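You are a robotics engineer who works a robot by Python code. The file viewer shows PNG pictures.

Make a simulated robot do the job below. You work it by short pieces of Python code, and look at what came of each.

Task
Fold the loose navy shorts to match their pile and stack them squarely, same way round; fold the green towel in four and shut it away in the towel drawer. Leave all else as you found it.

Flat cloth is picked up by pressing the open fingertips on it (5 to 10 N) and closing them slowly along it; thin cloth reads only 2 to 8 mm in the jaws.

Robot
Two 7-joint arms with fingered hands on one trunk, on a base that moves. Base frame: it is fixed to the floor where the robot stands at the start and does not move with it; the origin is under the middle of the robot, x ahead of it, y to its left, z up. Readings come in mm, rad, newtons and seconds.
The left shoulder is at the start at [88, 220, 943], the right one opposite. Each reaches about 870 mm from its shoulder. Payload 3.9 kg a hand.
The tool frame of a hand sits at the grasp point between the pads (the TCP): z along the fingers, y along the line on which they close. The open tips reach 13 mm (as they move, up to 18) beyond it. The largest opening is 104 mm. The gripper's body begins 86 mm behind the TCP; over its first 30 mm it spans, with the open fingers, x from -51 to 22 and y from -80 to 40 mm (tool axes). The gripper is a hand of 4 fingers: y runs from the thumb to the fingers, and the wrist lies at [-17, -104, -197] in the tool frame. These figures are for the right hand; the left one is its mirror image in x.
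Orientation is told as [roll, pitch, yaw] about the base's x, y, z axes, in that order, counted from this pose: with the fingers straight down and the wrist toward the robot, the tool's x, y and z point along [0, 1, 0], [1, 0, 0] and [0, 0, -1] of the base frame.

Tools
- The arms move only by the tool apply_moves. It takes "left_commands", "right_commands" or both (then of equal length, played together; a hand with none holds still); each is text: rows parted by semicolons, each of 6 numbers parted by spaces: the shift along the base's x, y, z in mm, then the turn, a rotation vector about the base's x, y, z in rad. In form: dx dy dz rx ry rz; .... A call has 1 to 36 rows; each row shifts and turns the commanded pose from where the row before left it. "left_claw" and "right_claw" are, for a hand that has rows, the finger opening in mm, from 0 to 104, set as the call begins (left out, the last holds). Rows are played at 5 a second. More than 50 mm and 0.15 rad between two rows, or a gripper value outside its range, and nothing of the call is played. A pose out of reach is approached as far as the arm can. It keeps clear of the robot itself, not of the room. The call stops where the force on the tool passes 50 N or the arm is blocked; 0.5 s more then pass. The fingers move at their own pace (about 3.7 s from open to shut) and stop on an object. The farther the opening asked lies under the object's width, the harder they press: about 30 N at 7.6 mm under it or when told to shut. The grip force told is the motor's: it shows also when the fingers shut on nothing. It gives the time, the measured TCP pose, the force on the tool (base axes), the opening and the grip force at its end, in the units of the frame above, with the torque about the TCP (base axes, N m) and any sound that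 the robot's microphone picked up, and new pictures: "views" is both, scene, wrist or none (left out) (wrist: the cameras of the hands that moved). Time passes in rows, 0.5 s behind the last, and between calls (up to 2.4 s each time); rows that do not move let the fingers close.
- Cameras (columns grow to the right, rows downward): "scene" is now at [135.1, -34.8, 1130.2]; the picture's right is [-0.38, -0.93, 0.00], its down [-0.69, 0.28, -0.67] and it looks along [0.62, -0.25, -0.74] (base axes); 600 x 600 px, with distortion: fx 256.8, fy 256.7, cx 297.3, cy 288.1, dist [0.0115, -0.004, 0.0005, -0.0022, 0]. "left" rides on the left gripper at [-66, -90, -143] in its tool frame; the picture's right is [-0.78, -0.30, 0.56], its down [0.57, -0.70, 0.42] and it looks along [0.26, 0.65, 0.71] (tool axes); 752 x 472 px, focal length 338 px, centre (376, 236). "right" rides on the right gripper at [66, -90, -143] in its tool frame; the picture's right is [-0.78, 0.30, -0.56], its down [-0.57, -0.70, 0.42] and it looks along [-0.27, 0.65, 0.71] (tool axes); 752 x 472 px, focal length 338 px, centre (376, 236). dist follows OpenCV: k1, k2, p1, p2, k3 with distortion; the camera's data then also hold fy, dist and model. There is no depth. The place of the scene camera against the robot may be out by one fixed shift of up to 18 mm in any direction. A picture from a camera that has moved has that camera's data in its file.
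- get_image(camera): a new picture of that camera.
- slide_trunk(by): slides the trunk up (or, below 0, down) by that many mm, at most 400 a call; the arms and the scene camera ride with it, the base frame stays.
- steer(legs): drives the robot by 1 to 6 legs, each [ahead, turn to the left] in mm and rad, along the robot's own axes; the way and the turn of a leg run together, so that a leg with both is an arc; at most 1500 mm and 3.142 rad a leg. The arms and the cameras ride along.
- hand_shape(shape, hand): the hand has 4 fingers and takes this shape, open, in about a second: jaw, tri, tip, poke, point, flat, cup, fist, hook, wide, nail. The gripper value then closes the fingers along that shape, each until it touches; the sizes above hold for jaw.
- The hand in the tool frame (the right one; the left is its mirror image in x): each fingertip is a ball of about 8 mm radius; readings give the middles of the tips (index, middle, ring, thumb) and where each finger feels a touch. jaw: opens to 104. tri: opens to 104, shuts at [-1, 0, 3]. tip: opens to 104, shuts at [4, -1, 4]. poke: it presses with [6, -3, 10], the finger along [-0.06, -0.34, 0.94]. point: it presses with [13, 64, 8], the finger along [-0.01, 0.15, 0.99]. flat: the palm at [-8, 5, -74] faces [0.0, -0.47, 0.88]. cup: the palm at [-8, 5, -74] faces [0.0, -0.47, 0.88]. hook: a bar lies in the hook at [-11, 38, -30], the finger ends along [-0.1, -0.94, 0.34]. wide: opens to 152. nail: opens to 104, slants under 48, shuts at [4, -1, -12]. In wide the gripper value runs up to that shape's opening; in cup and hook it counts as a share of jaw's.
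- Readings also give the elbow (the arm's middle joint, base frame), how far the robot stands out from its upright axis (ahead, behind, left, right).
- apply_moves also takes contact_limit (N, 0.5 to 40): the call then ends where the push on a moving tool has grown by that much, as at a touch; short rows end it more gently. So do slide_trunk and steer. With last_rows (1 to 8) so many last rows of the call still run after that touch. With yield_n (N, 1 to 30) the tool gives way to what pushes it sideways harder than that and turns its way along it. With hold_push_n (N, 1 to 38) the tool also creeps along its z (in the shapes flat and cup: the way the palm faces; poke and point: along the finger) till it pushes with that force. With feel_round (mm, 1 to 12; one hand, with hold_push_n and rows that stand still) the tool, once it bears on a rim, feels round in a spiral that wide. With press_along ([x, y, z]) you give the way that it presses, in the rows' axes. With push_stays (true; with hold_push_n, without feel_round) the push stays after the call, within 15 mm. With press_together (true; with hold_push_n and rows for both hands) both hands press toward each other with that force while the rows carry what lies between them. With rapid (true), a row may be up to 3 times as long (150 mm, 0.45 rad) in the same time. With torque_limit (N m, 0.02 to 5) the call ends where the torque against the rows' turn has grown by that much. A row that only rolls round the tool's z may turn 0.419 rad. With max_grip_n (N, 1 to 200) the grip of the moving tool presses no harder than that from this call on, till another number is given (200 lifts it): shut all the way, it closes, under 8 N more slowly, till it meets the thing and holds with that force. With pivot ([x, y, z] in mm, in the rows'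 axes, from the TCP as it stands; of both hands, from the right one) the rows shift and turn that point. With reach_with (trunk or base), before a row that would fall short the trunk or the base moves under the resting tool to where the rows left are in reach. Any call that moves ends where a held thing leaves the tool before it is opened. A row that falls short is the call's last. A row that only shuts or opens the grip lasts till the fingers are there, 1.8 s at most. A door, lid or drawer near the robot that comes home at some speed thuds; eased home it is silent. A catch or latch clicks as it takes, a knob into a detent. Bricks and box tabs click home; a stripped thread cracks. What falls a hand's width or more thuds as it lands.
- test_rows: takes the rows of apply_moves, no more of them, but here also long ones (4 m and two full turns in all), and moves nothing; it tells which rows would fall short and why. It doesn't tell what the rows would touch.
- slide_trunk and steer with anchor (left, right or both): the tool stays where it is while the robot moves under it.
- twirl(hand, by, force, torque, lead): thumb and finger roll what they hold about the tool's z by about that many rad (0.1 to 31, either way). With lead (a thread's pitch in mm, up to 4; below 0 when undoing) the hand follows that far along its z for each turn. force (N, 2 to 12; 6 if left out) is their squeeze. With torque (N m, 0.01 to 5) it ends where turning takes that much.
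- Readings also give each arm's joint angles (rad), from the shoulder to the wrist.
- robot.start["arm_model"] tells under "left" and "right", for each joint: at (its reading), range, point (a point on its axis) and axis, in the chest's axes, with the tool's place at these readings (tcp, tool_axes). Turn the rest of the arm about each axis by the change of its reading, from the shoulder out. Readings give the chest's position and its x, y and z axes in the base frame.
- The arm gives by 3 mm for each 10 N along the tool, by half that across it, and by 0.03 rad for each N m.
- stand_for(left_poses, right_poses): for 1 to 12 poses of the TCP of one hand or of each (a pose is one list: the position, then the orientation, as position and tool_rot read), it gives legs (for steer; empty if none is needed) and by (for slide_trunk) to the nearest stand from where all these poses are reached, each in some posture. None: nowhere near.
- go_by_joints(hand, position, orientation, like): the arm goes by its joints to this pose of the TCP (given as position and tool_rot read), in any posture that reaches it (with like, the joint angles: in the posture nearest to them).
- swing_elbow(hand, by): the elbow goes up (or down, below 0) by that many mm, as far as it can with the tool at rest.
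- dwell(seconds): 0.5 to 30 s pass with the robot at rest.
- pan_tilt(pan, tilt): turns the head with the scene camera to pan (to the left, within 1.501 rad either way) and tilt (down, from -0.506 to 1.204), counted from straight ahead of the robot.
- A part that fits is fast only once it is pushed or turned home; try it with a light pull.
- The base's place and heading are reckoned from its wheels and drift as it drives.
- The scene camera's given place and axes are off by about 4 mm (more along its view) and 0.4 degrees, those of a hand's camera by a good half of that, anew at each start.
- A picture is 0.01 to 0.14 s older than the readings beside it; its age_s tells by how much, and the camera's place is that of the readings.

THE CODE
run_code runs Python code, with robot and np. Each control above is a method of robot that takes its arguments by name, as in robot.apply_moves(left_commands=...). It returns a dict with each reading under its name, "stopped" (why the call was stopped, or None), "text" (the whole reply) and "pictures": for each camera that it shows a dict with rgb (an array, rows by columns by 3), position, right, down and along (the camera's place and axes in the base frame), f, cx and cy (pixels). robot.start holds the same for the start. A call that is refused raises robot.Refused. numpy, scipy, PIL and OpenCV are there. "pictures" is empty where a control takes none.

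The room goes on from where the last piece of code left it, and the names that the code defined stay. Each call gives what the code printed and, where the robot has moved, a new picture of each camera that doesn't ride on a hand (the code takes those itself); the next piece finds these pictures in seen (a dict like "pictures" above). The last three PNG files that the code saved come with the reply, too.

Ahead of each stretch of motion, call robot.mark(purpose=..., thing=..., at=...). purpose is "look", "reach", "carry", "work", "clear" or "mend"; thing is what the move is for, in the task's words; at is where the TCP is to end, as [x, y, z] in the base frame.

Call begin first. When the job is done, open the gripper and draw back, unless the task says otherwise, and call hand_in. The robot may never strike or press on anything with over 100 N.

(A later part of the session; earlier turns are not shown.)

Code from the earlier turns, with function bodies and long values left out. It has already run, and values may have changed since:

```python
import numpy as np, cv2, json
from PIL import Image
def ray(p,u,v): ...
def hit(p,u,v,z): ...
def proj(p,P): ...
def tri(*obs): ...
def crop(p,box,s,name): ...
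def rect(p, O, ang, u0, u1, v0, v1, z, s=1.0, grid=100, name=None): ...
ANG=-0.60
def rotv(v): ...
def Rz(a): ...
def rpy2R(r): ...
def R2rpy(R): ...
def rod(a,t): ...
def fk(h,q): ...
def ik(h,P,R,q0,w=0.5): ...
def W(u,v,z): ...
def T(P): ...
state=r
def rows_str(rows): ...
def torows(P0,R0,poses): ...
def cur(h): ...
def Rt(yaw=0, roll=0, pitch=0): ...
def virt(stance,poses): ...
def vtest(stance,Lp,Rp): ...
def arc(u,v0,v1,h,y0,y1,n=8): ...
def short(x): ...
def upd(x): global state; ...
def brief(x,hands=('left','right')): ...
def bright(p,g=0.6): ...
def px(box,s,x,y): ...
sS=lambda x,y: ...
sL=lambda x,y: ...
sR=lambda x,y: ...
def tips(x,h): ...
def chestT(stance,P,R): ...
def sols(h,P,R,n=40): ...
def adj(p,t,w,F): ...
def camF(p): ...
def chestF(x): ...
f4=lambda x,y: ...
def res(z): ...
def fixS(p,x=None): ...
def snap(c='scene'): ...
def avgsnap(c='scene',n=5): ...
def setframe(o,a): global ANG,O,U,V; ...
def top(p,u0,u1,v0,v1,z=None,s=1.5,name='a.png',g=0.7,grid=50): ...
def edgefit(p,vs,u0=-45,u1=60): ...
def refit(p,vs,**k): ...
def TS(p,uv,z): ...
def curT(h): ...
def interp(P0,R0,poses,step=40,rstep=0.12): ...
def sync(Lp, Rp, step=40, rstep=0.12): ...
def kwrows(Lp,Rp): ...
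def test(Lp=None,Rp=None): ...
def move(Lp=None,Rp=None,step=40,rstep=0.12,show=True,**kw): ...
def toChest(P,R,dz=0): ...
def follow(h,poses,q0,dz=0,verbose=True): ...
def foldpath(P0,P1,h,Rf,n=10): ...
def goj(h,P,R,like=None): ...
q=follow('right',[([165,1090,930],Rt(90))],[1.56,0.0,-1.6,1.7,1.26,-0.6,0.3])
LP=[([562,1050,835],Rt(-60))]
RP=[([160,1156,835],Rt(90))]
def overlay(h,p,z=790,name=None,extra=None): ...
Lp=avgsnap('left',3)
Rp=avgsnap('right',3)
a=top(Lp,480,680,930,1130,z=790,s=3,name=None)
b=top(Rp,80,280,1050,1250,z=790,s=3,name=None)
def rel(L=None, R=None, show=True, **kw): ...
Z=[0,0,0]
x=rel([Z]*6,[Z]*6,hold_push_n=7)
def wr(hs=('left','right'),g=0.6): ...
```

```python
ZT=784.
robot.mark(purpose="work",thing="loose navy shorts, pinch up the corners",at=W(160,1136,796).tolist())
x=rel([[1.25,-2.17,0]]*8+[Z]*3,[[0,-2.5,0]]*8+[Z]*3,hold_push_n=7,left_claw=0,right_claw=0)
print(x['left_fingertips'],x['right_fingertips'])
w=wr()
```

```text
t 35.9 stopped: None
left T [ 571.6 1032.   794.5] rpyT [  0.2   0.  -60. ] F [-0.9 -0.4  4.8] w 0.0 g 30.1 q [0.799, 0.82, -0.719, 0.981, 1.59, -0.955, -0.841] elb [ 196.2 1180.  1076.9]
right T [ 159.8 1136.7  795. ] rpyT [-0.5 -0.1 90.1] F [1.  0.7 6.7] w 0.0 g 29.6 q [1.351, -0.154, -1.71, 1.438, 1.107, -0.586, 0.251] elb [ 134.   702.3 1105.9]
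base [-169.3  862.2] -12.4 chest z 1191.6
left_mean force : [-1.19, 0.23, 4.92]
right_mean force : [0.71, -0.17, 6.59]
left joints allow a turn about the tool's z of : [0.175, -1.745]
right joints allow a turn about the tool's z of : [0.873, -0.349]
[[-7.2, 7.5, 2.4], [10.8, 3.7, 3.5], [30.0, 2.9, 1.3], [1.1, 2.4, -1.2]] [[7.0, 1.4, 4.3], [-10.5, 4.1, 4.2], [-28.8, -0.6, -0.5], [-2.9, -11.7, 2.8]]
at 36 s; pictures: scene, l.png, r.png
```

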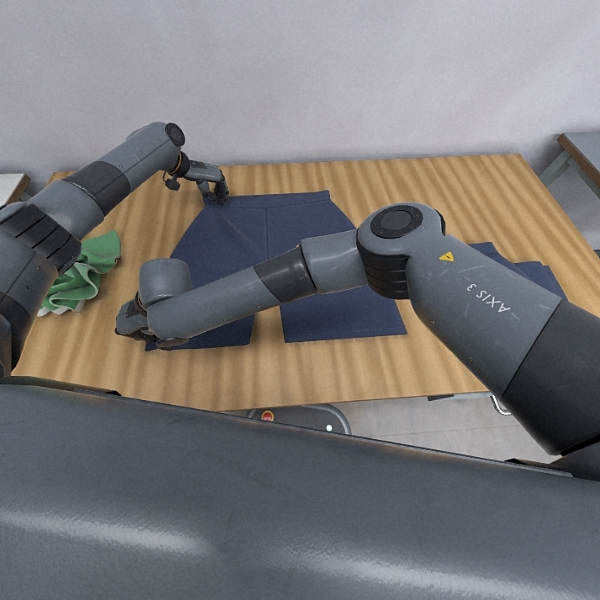

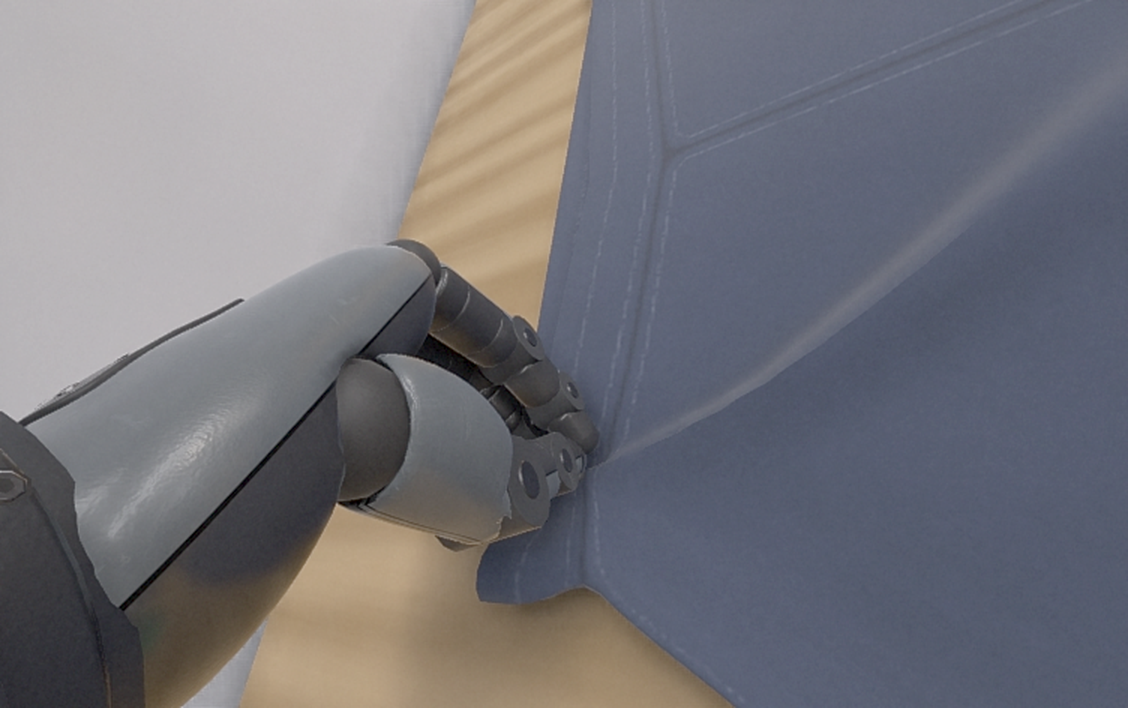

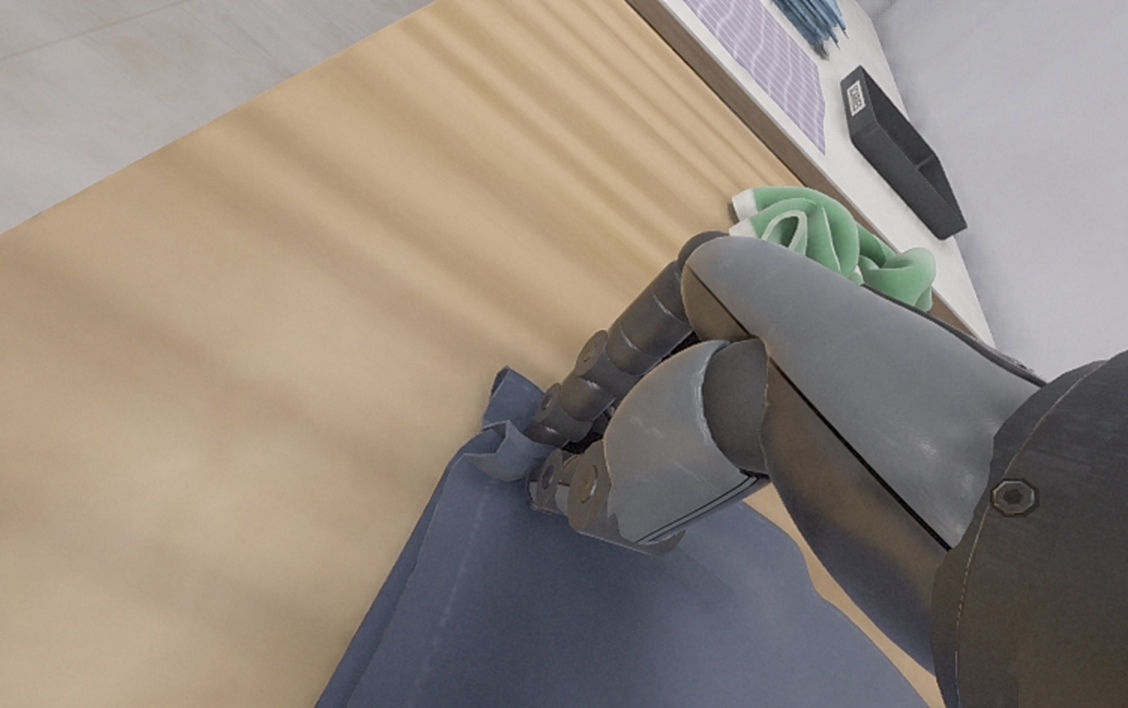

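```python
robot.mark(purpose="work",thing="loose navy shorts, fold leg onto leg",at=W(160,645,810).tolist())
x=move([([572,1026,812],Rt(-60,1)),([572,1018,830],Rt(-60,2,-1))],[([160,1128,820],Rt(90,1)),([160,1112,850],Rt(90,3))],step=14)
print(x['left_fingertips'],x['right_fingertips'])
w=wr()
```

```text
t 37.1 stopped: stopped in row 4 (left hand): the held thing left the tool; the commanded pose is now the measured one
left T [ 571.7 1024.1  814.1] rpyT [  0.7   1.  -60. ] F [-0.2 -0.2 -0.2] w 0.0 g 27.2 q [0.803, 0.855, -0.73, 1.072, 1.55, -0.969, -0.75] elb [ 193.8 1188.1 1083.1]
right T [ 161.1 1121.5  827. ] rpyT [ 0.5 -1.7 89.8] F [ 0.4  0.3 -0.3] w 0.0 g 30.2 q [1.374, -0.047, -1.656, 1.58, 1.103, -0.613, 0.278] elb [ 143.9  674.5 1118.1]
base [-169.3  862.2] -12.4 chest z 1191.5
left joints allow a turn about the tool's z of : [0.349, -1.92]
right joints allow a turn about the tool's z of : [1.047, -0.698]
stopped in row 4 (left hand) : the held thing left the tool; the commanded pose is now the measured one
[[-7.5, 8.1, 2.9], [10.6, 3.5, 3.3], [30.0, 2.9, 1.3], [1.1, 2.4, -1.2]] [[7.0, 1.4, 4.3], [-10.5, 4.1, 4.2], [-28.8, -0.6, -0.5], [-2.8, -10.6, 2.6]]
at 37 s; pictures: scene, l.png, r.png
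```

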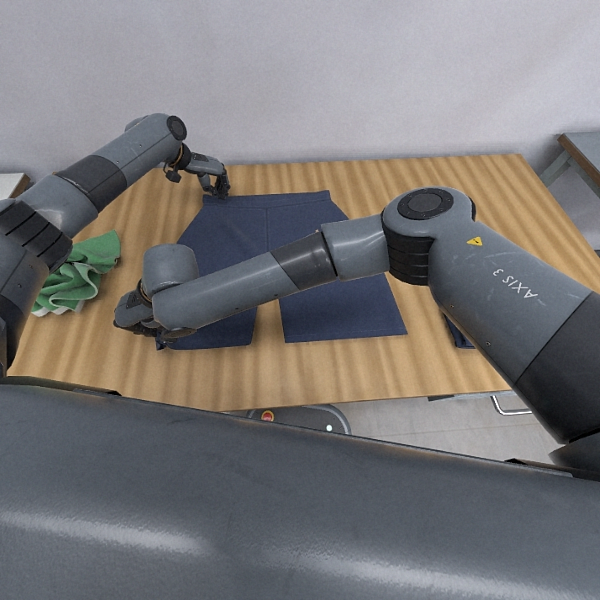

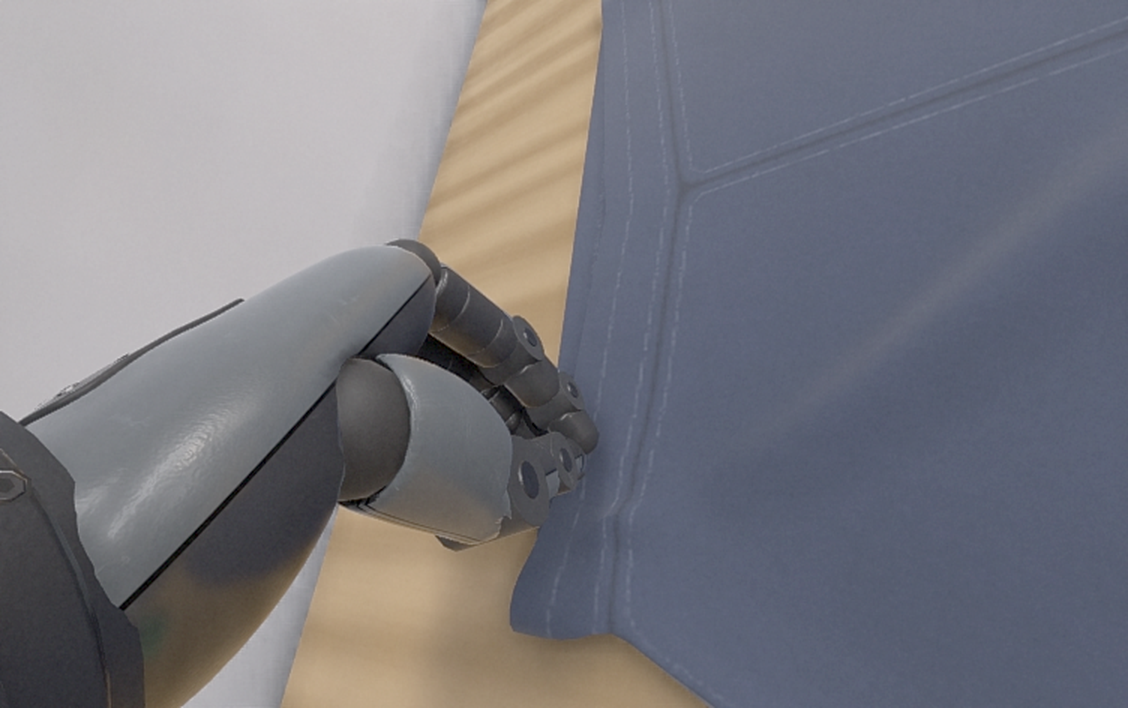

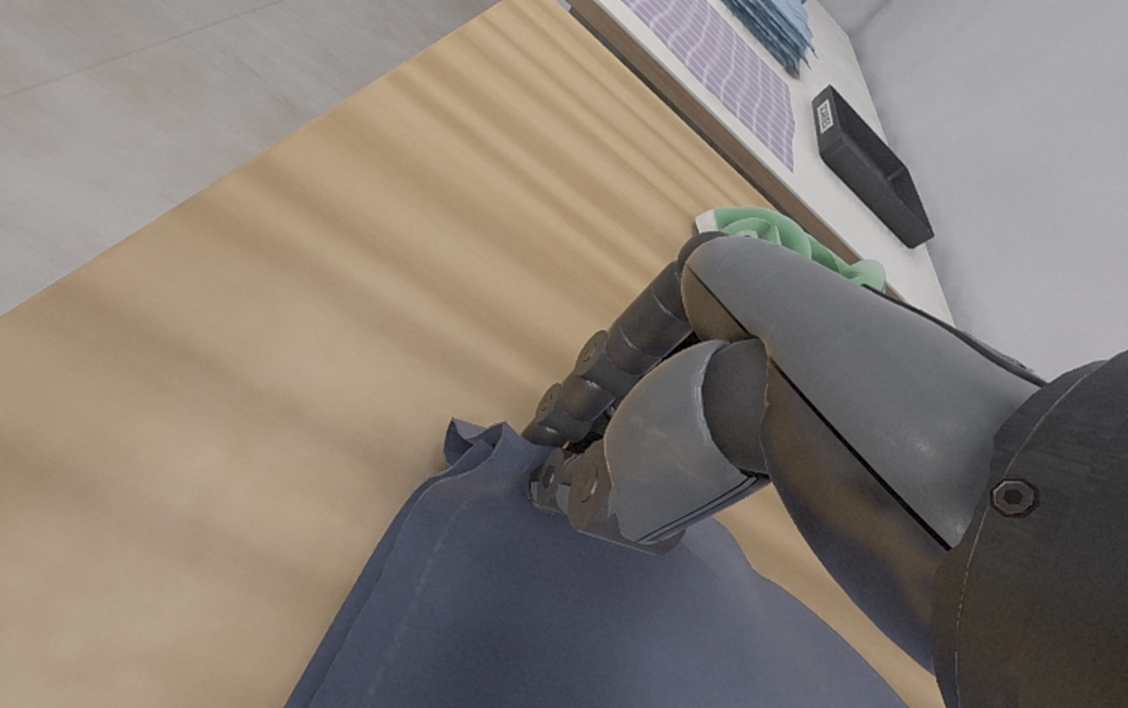

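```python
top(w['left'],440,660,900,1160,z=789,s=4,name='a.png',g=0.6)
S=avgsnap();top(S,60,700,500,1280,z=788,s=1.5,name='b.png');
```

```text
at 37 s; pictures: a.png, b.png
```

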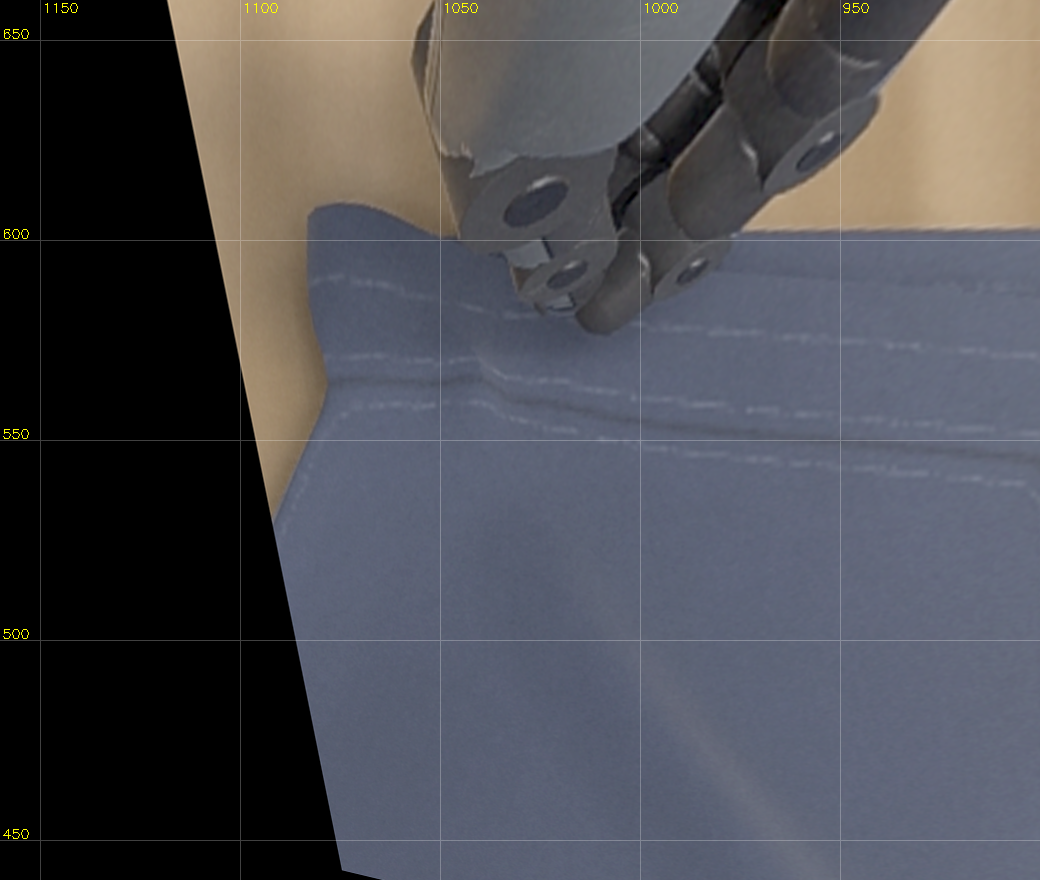

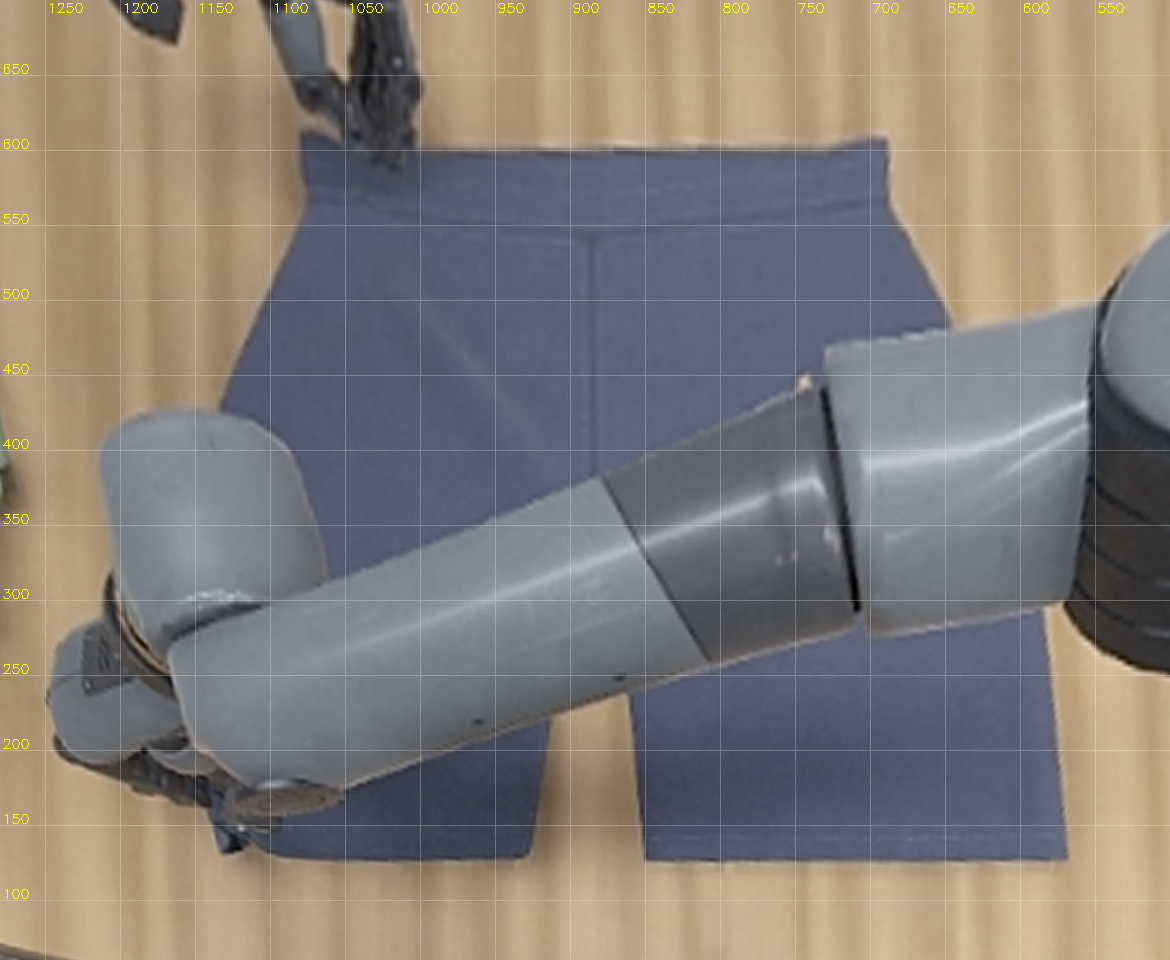

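```python
def cop(h,x=None,M0=None):
    # where the push bears, in the tool's x,y (mm)
    x=x or state;R=rpy2R(x[h+'_tool_rot']);F=R.T@np.array(x[h+'_contact_force']);M=R.T@np.array(x[h+'_moment'])*1000
    M=M-np.cross([0,0,12],F)
    return np.array([-M[1]/F[2],M[0]/F[2]])
print(state['left_moment'],state['right_moment'])
RL=Rt(-75,-2.5)
test([([532,1052,812],RL),([532,1052,796],RL)]+foldpath([538,1028,800],[538,750,810],105,lambda t:Rt(-75,20*t,-10*t)))
robot.mark(purpose="mend",thing="loose navy shorts, waist corner",at=W(532,1052,795).tolist())
P,R=curT('left')
move([([550,1040,818],Rt(-68,-1)),([532,1052,812],RL),([532,1052,803],RL)],step=8,left_claw=56)
x=rel([Z]*7,None,hold_push_n=9)
print(cop('left'),x['left_fingertips'],x['left_moment'])
w=wr(['left'])
```

```text
[-0.02, -0.02, 0.02] [-0.04, 0.04, 0.01]
test: ok
t 39.6 stopped: None
left T [ 531.8 1051.9  803.3] rpyT [ -0.5  -2.5 -75.2] F [ 0.1 -0.1  0.7] w 55.9 g 0.0 q [0.717, 0.894, -0.62, 1.061, 1.735, -1.133, -1.138] elb [ 179.7 1206.2 1075.8]
base [-169.3  862.2] -12.4 chest z 1191.5
left joints allow a turn about the tool's z of : [0.349, -2.443]
t 41.5 stopped: None
left T [ 531.7 1050.8  795.9] rpyT [ -0.3  -2.1 -75. ] F [-1.6  0.   9.5] w 58.7 g 4.6 q [0.723, 0.874, -0.627, 1.033, 1.723, -1.124, -1.148] elb [ 180.8 1201.  1073.1]
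base [-169.3  862.2] -12.4 chest z 1191.5
left_mean force : [-0.86, 0.78, 5.92]
right_mean force : [0.65, 0.11, -0.19]
left joints allow a turn about the tool's z of : [0.349, -2.269]
[  0. -44.] [[-10.4, 36.1, 4.3], [10.7, 34.2, 4.4], [32.9, 35.8, 0.1], [0.1, -36.5, 3.4]] [0.4, -0.13, 0.07]
at 41 s; pictures: scene, l.png
```

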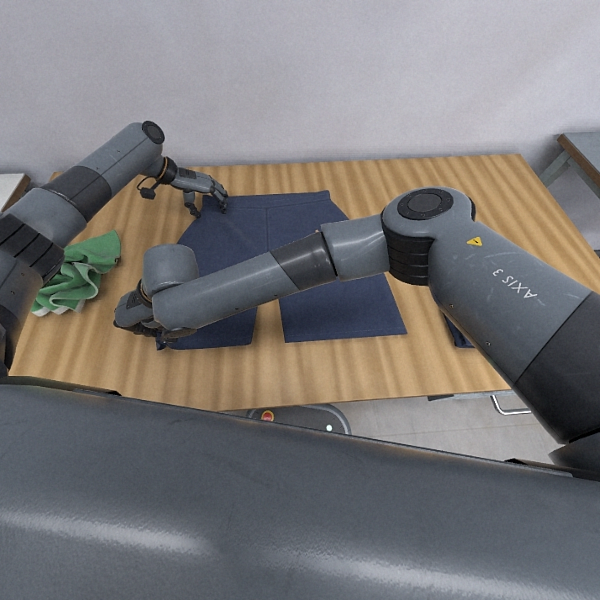

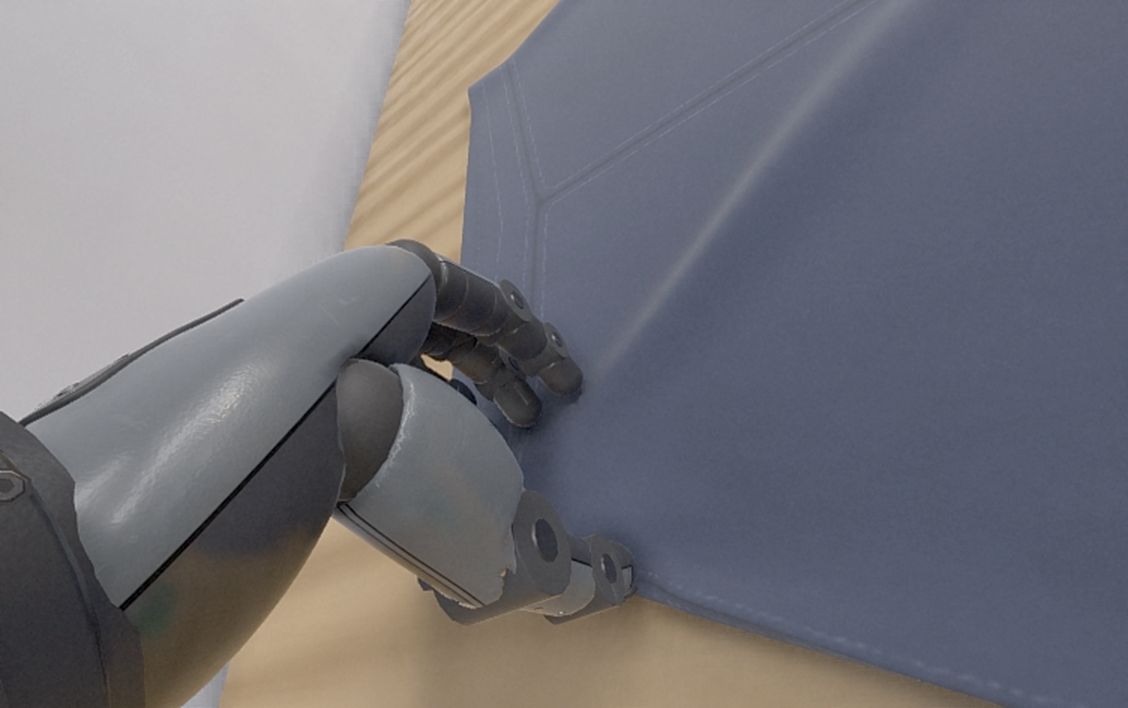

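```python
def tilt_rows(h,deg,n=2,pad=2):
    # positive: fingers down, thumb up
    P,R=curT(h);ax=R[:,0];v=np.cross(ax,R[:,1])
    if v[2]>0: ax=-ax
    return [np.r_[0,0,0,ax*np.radians(deg)/n]]*n+[Z]*pad
x=rel(tilt_rows('left',1.3),None,hold_push_n=9)
print(cop('left'),x['left_fingertips'],x['left_moment'])
```

```text
t 42.7 stopped: None
left T [ 532.9 1049.8  794.2] rpyT [ -0.5  -1.1 -75. ] F [-0.9 -0.8  8.1] w 43.7 g 0.9 q [0.733, 0.869, -0.637, 1.026, 1.707, -1.127, -1.136] elb [ 183.4 1198.9 1074. ]
base [-169.3  862.2] -12.4 chest z 1191.5
left_mean force : [-1.3, 0.18, 7.29]
right_mean force : [0.88, -0.27, -0.16]
left joints allow a turn about the tool's z of : [0.349, -2.094]
[ 10.6 -16.2] [[-9.3, 27.6, 2.6], [11.0, 28.7, 4.2], [30.7, 23.6, -0.4], [-0.9, -30.4, 2.5]] [0.09, -0.11, 0.05]
at 43 s; pictures: scene
```

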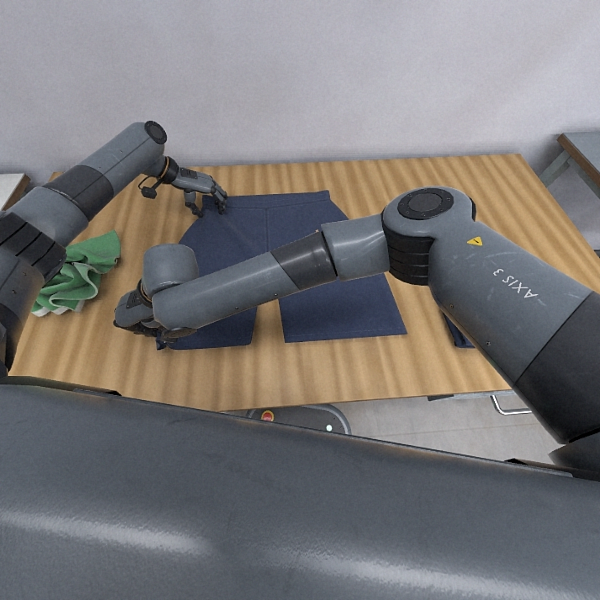

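```python
p0=avgsnap('left',2);Image.fromarray(bright(p0,0.6)['rgb']).resize((1128,708),Image.LANCZOS).save('a.png')
x=rel([[0.5,-1.9,0]]*8+[Z]*3,None,hold_push_n=9,left_claw=0)
print(cop('left'),x['left_fingertips'],x['left_moment'])
w=wr(['left'])
```

```text
t 45.1 stopped: None
left T [ 535.4 1037.8  795.5] rpyT [ -0.6  -1.1 -74.9] F [-2.2  3.4 10.2] w 5.0 g 29.7 q [0.749, 0.846, -0.646, 1.021, 1.691, -1.122, -1.114] elb [ 186.9 1192.9 1073. ]
base [-169.3  862.2] -12.4 chest z 1191.4
left_mean force : [0.02, 4.12, 10.24]
right_mean force : [1.8, -1.4, -0.54]
left joints allow a turn about the tool's z of : [0.349, -2.094]
[-0.9 -2.1] [[-8.5, 9.7, 4.1], [10.9, 8.8, 3.2], [29.8, 5.2, 0.9], [-2.4, -2.4, -0.9]] [0.07, 0.0, -0.03]
at 45 s; pictures: scene, a.png, l.png
```

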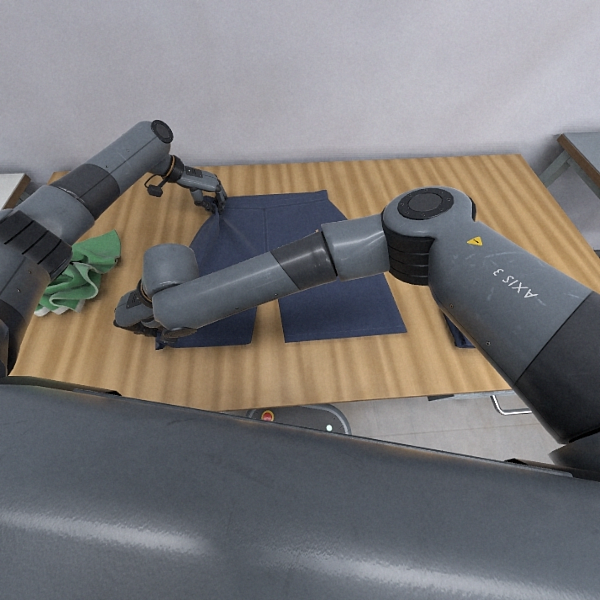

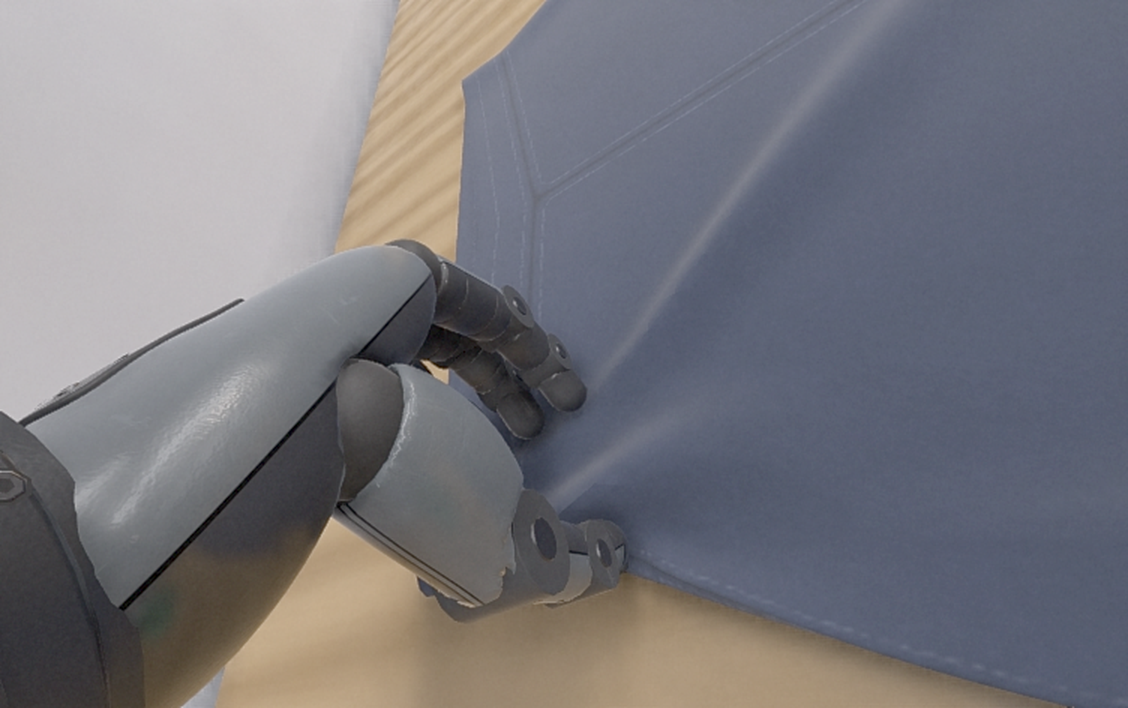

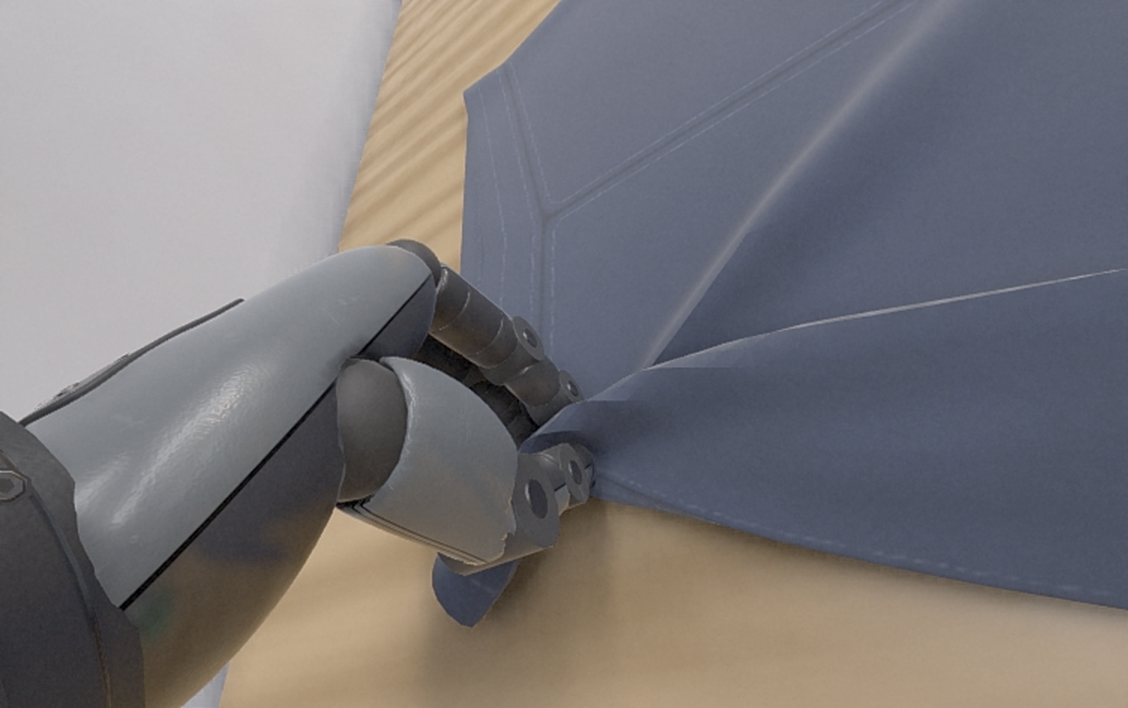

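```python
robot.mark(purpose="work",thing="loose navy shorts, fold leg onto leg",at=W(163,645,810).tolist())
LP=[([535,1034,812],Rt(-75))]+foldpath([535,1036,805],[535,745,806],120,lambda t:Rt(-75,20*t,-8*t),n=10)
RP=[([165,1118,838],Rt(90,1))]+foldpath([167,1125,815],[164,645,812],175,lambda t:Rt(90,30*t),n=10)
x=test(LP,RP)
if not short(x):
    x=move(LP[:9],RP[:9],step=24)
    w=wr()
```

```text
test: ok
t 50.3 stopped: None
left T [534.8 780.5 871.3] rpyT [ 10.5  13.3 -73. ] F [-3.1 -2.7 -2.5] w 0.0 g 29.6 q [1.1, 0.504, -0.993, 1.152, 1.14, -1.114, -0.363] elb [ 236.9 1063.6 1100.9]
right T [166.  706.7 914.6] rpyT [  0.1 -23.9  89.9] F [ 2.5  0.7 -0.8] w 0.0 g 30.5 q [0.806, 1.436, -1.063, 2.271, 2.424, -0.756, -1.342] elb [ -79.4  340.9 1186. ]
base [-169.4  862.1] -12.4 chest z 1191.4
left joints allow a turn about the tool's z of : [0.349, -2.094]
right joints allow a turn about the tool's z of : [0.524, -2.793]
at 51 s; pictures: scene, l.png, r.png
```

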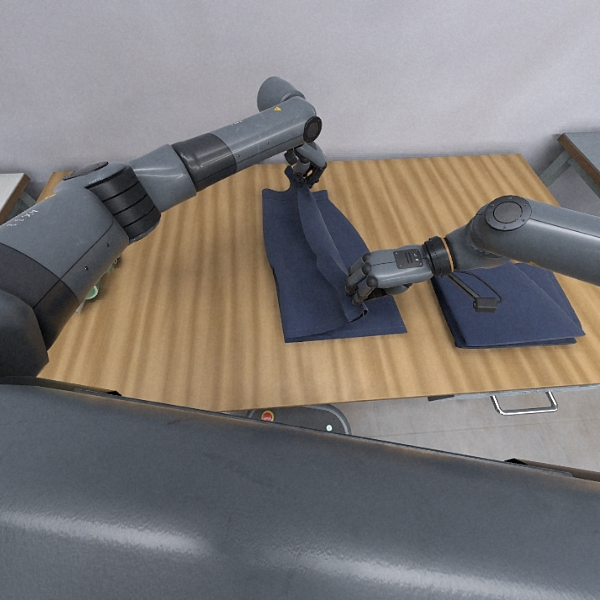

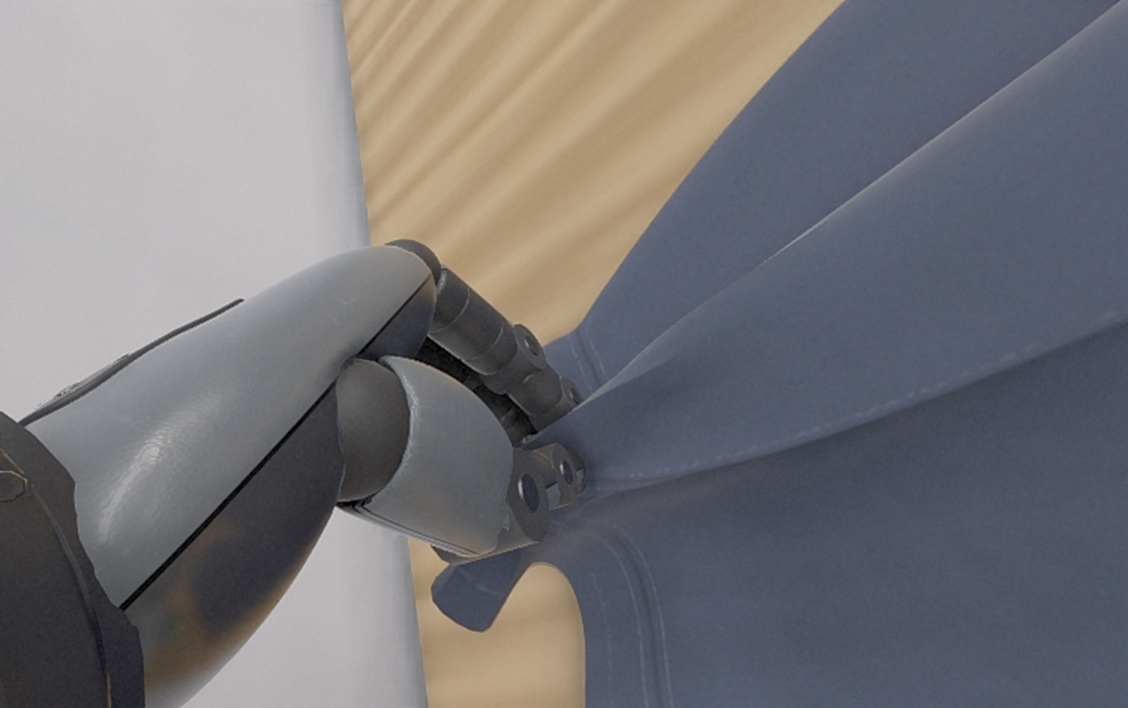

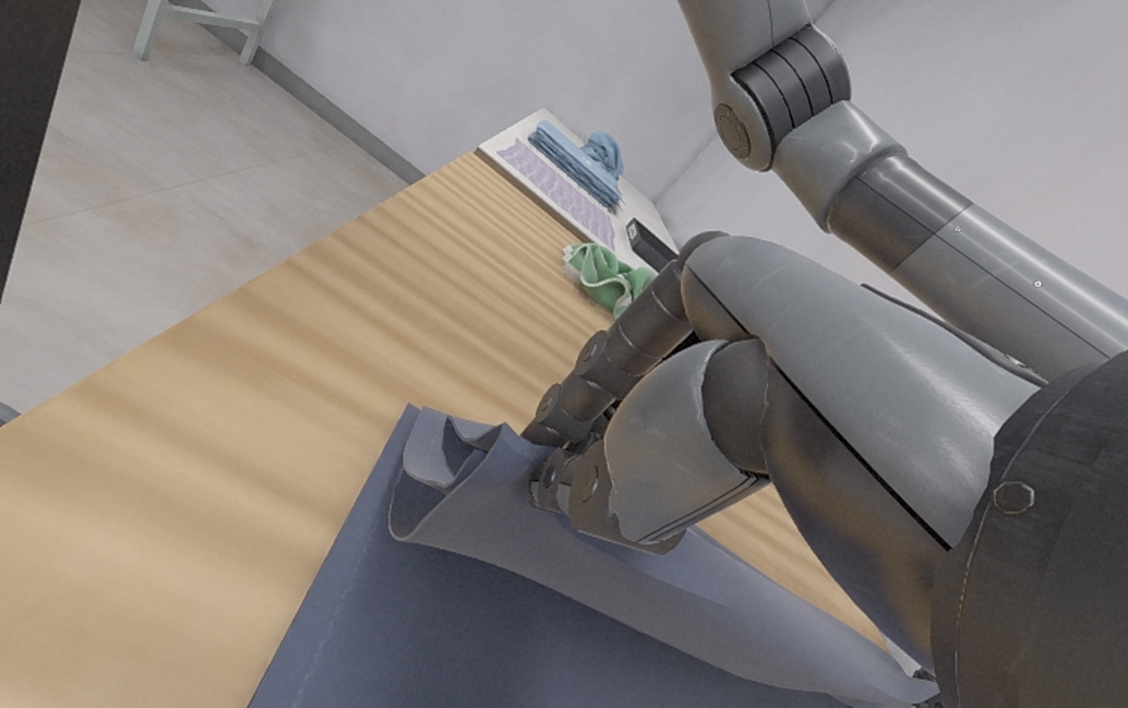

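```python
S=avgsnap();top(S,60,700,500,1000,z=788,s=2,name='a.png');crop(bright(S,0.6),(230,140,430,360),5,'b.png');
```

```text
at 52 s; pictures: a.png, b.png
```

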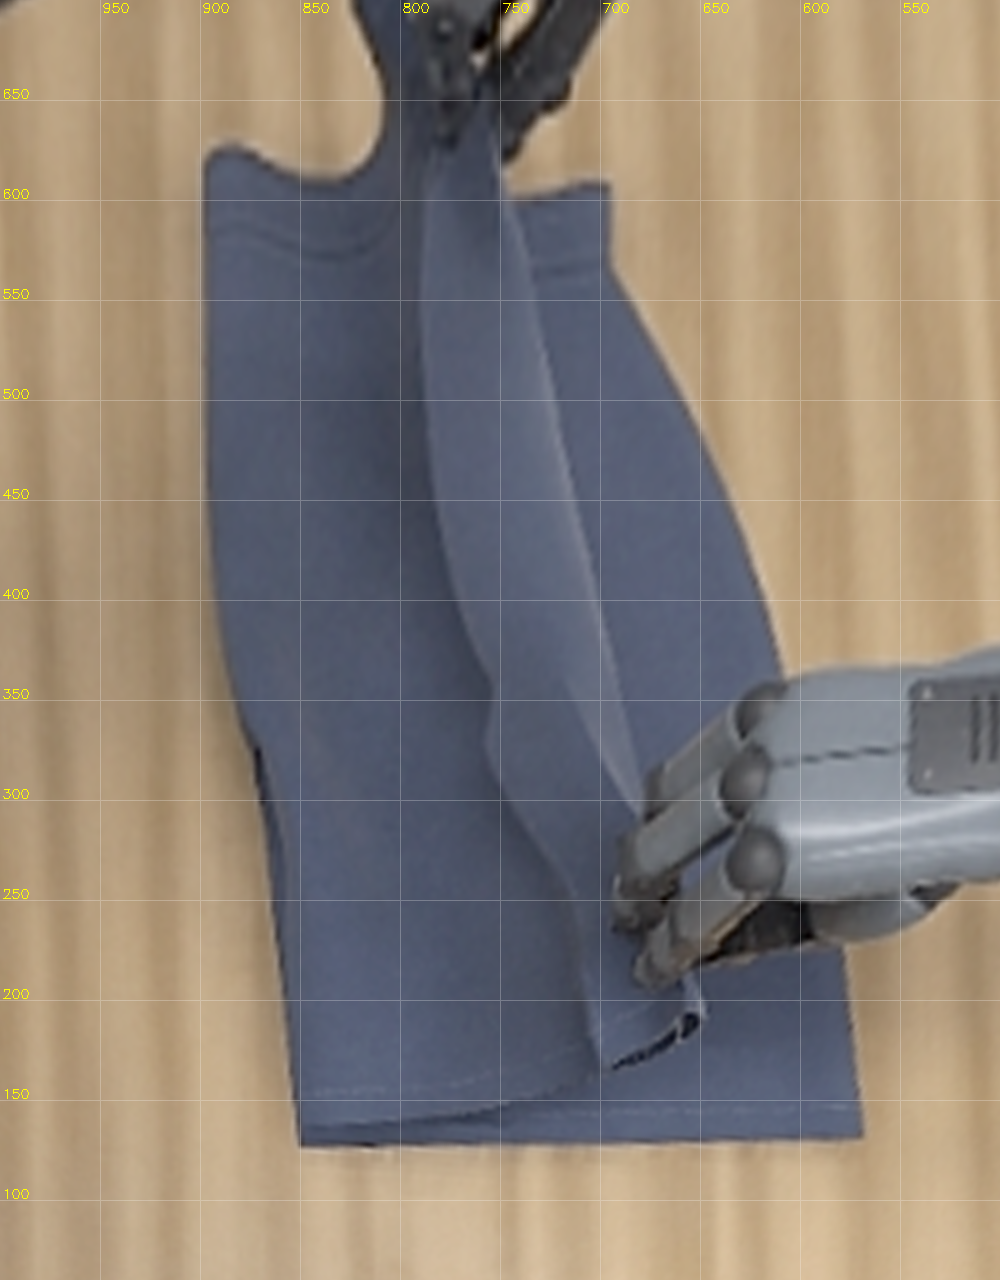

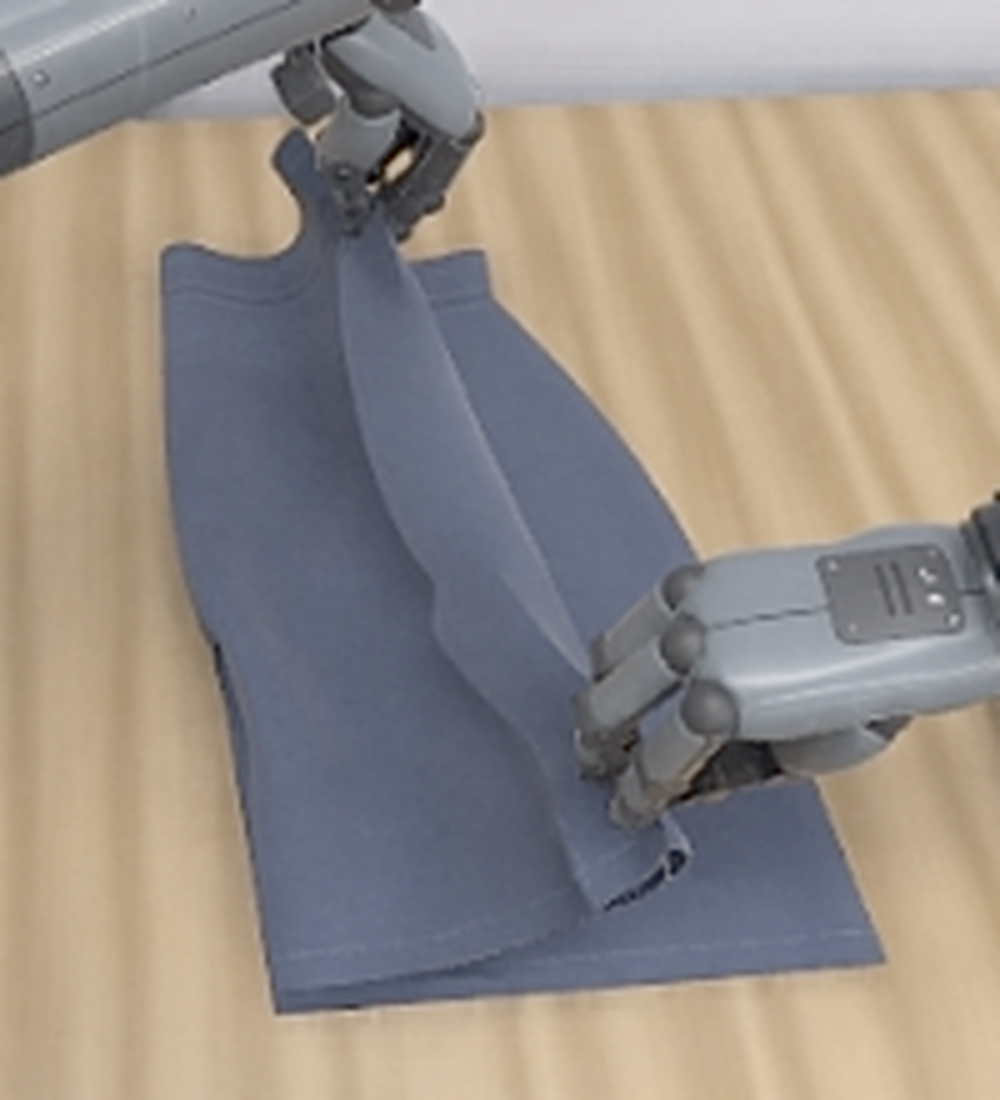

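```python
LP=[([533,758,845],Rt(-75,25,-10)),([532,740,812],Rt(-75,32,-14))]
RP=[([166,668,865],Rt(90,31)),([166,640,815],Rt(90,36))]
x=test(LP+[([535,670,806],Rt(-70,5,-14))],RP+[([163,570,806],Rt(90,10))])
if not short(test(LP,RP)):
    x=move(LP,RP,step=20)
    w=wr();S=avgsnap();top(S,60,700,500,1000,z=790,s=2,name='a.png')
```

```text
test: ok
test: ok
t 53.6 stopped: None
left T [532.2 740.6 812.7] rpyT [ 24.1  25.7 -65.4] F [-2.7 -2.6 -2.2] w 0.0 g 29.9 q [1.196, 0.178, -1.232, 0.77, 0.904, -1.08, -0.218] elb [ 219.6  965.9 1095. ]
right T [165.9 641.5 814.9] rpyT [ -0.2 -36.2  90.2] F [ 3.4  1.4 -0.3] w 0.0 g 30.2 q [0.426, 1.225, -0.883, 1.806, 2.573, -1.084, -1.824] elb [-101.7  354.5 1098. ]
base [-169.3  862.2] -12.4 chest z 1191.7
left joints allow a turn about the tool's z of : [0.175, -1.222]
right joints allow a turn about the tool's z of : [1.92, -2.094]
at 54 s; pictures: scene, l.png, r.png, a.png
```

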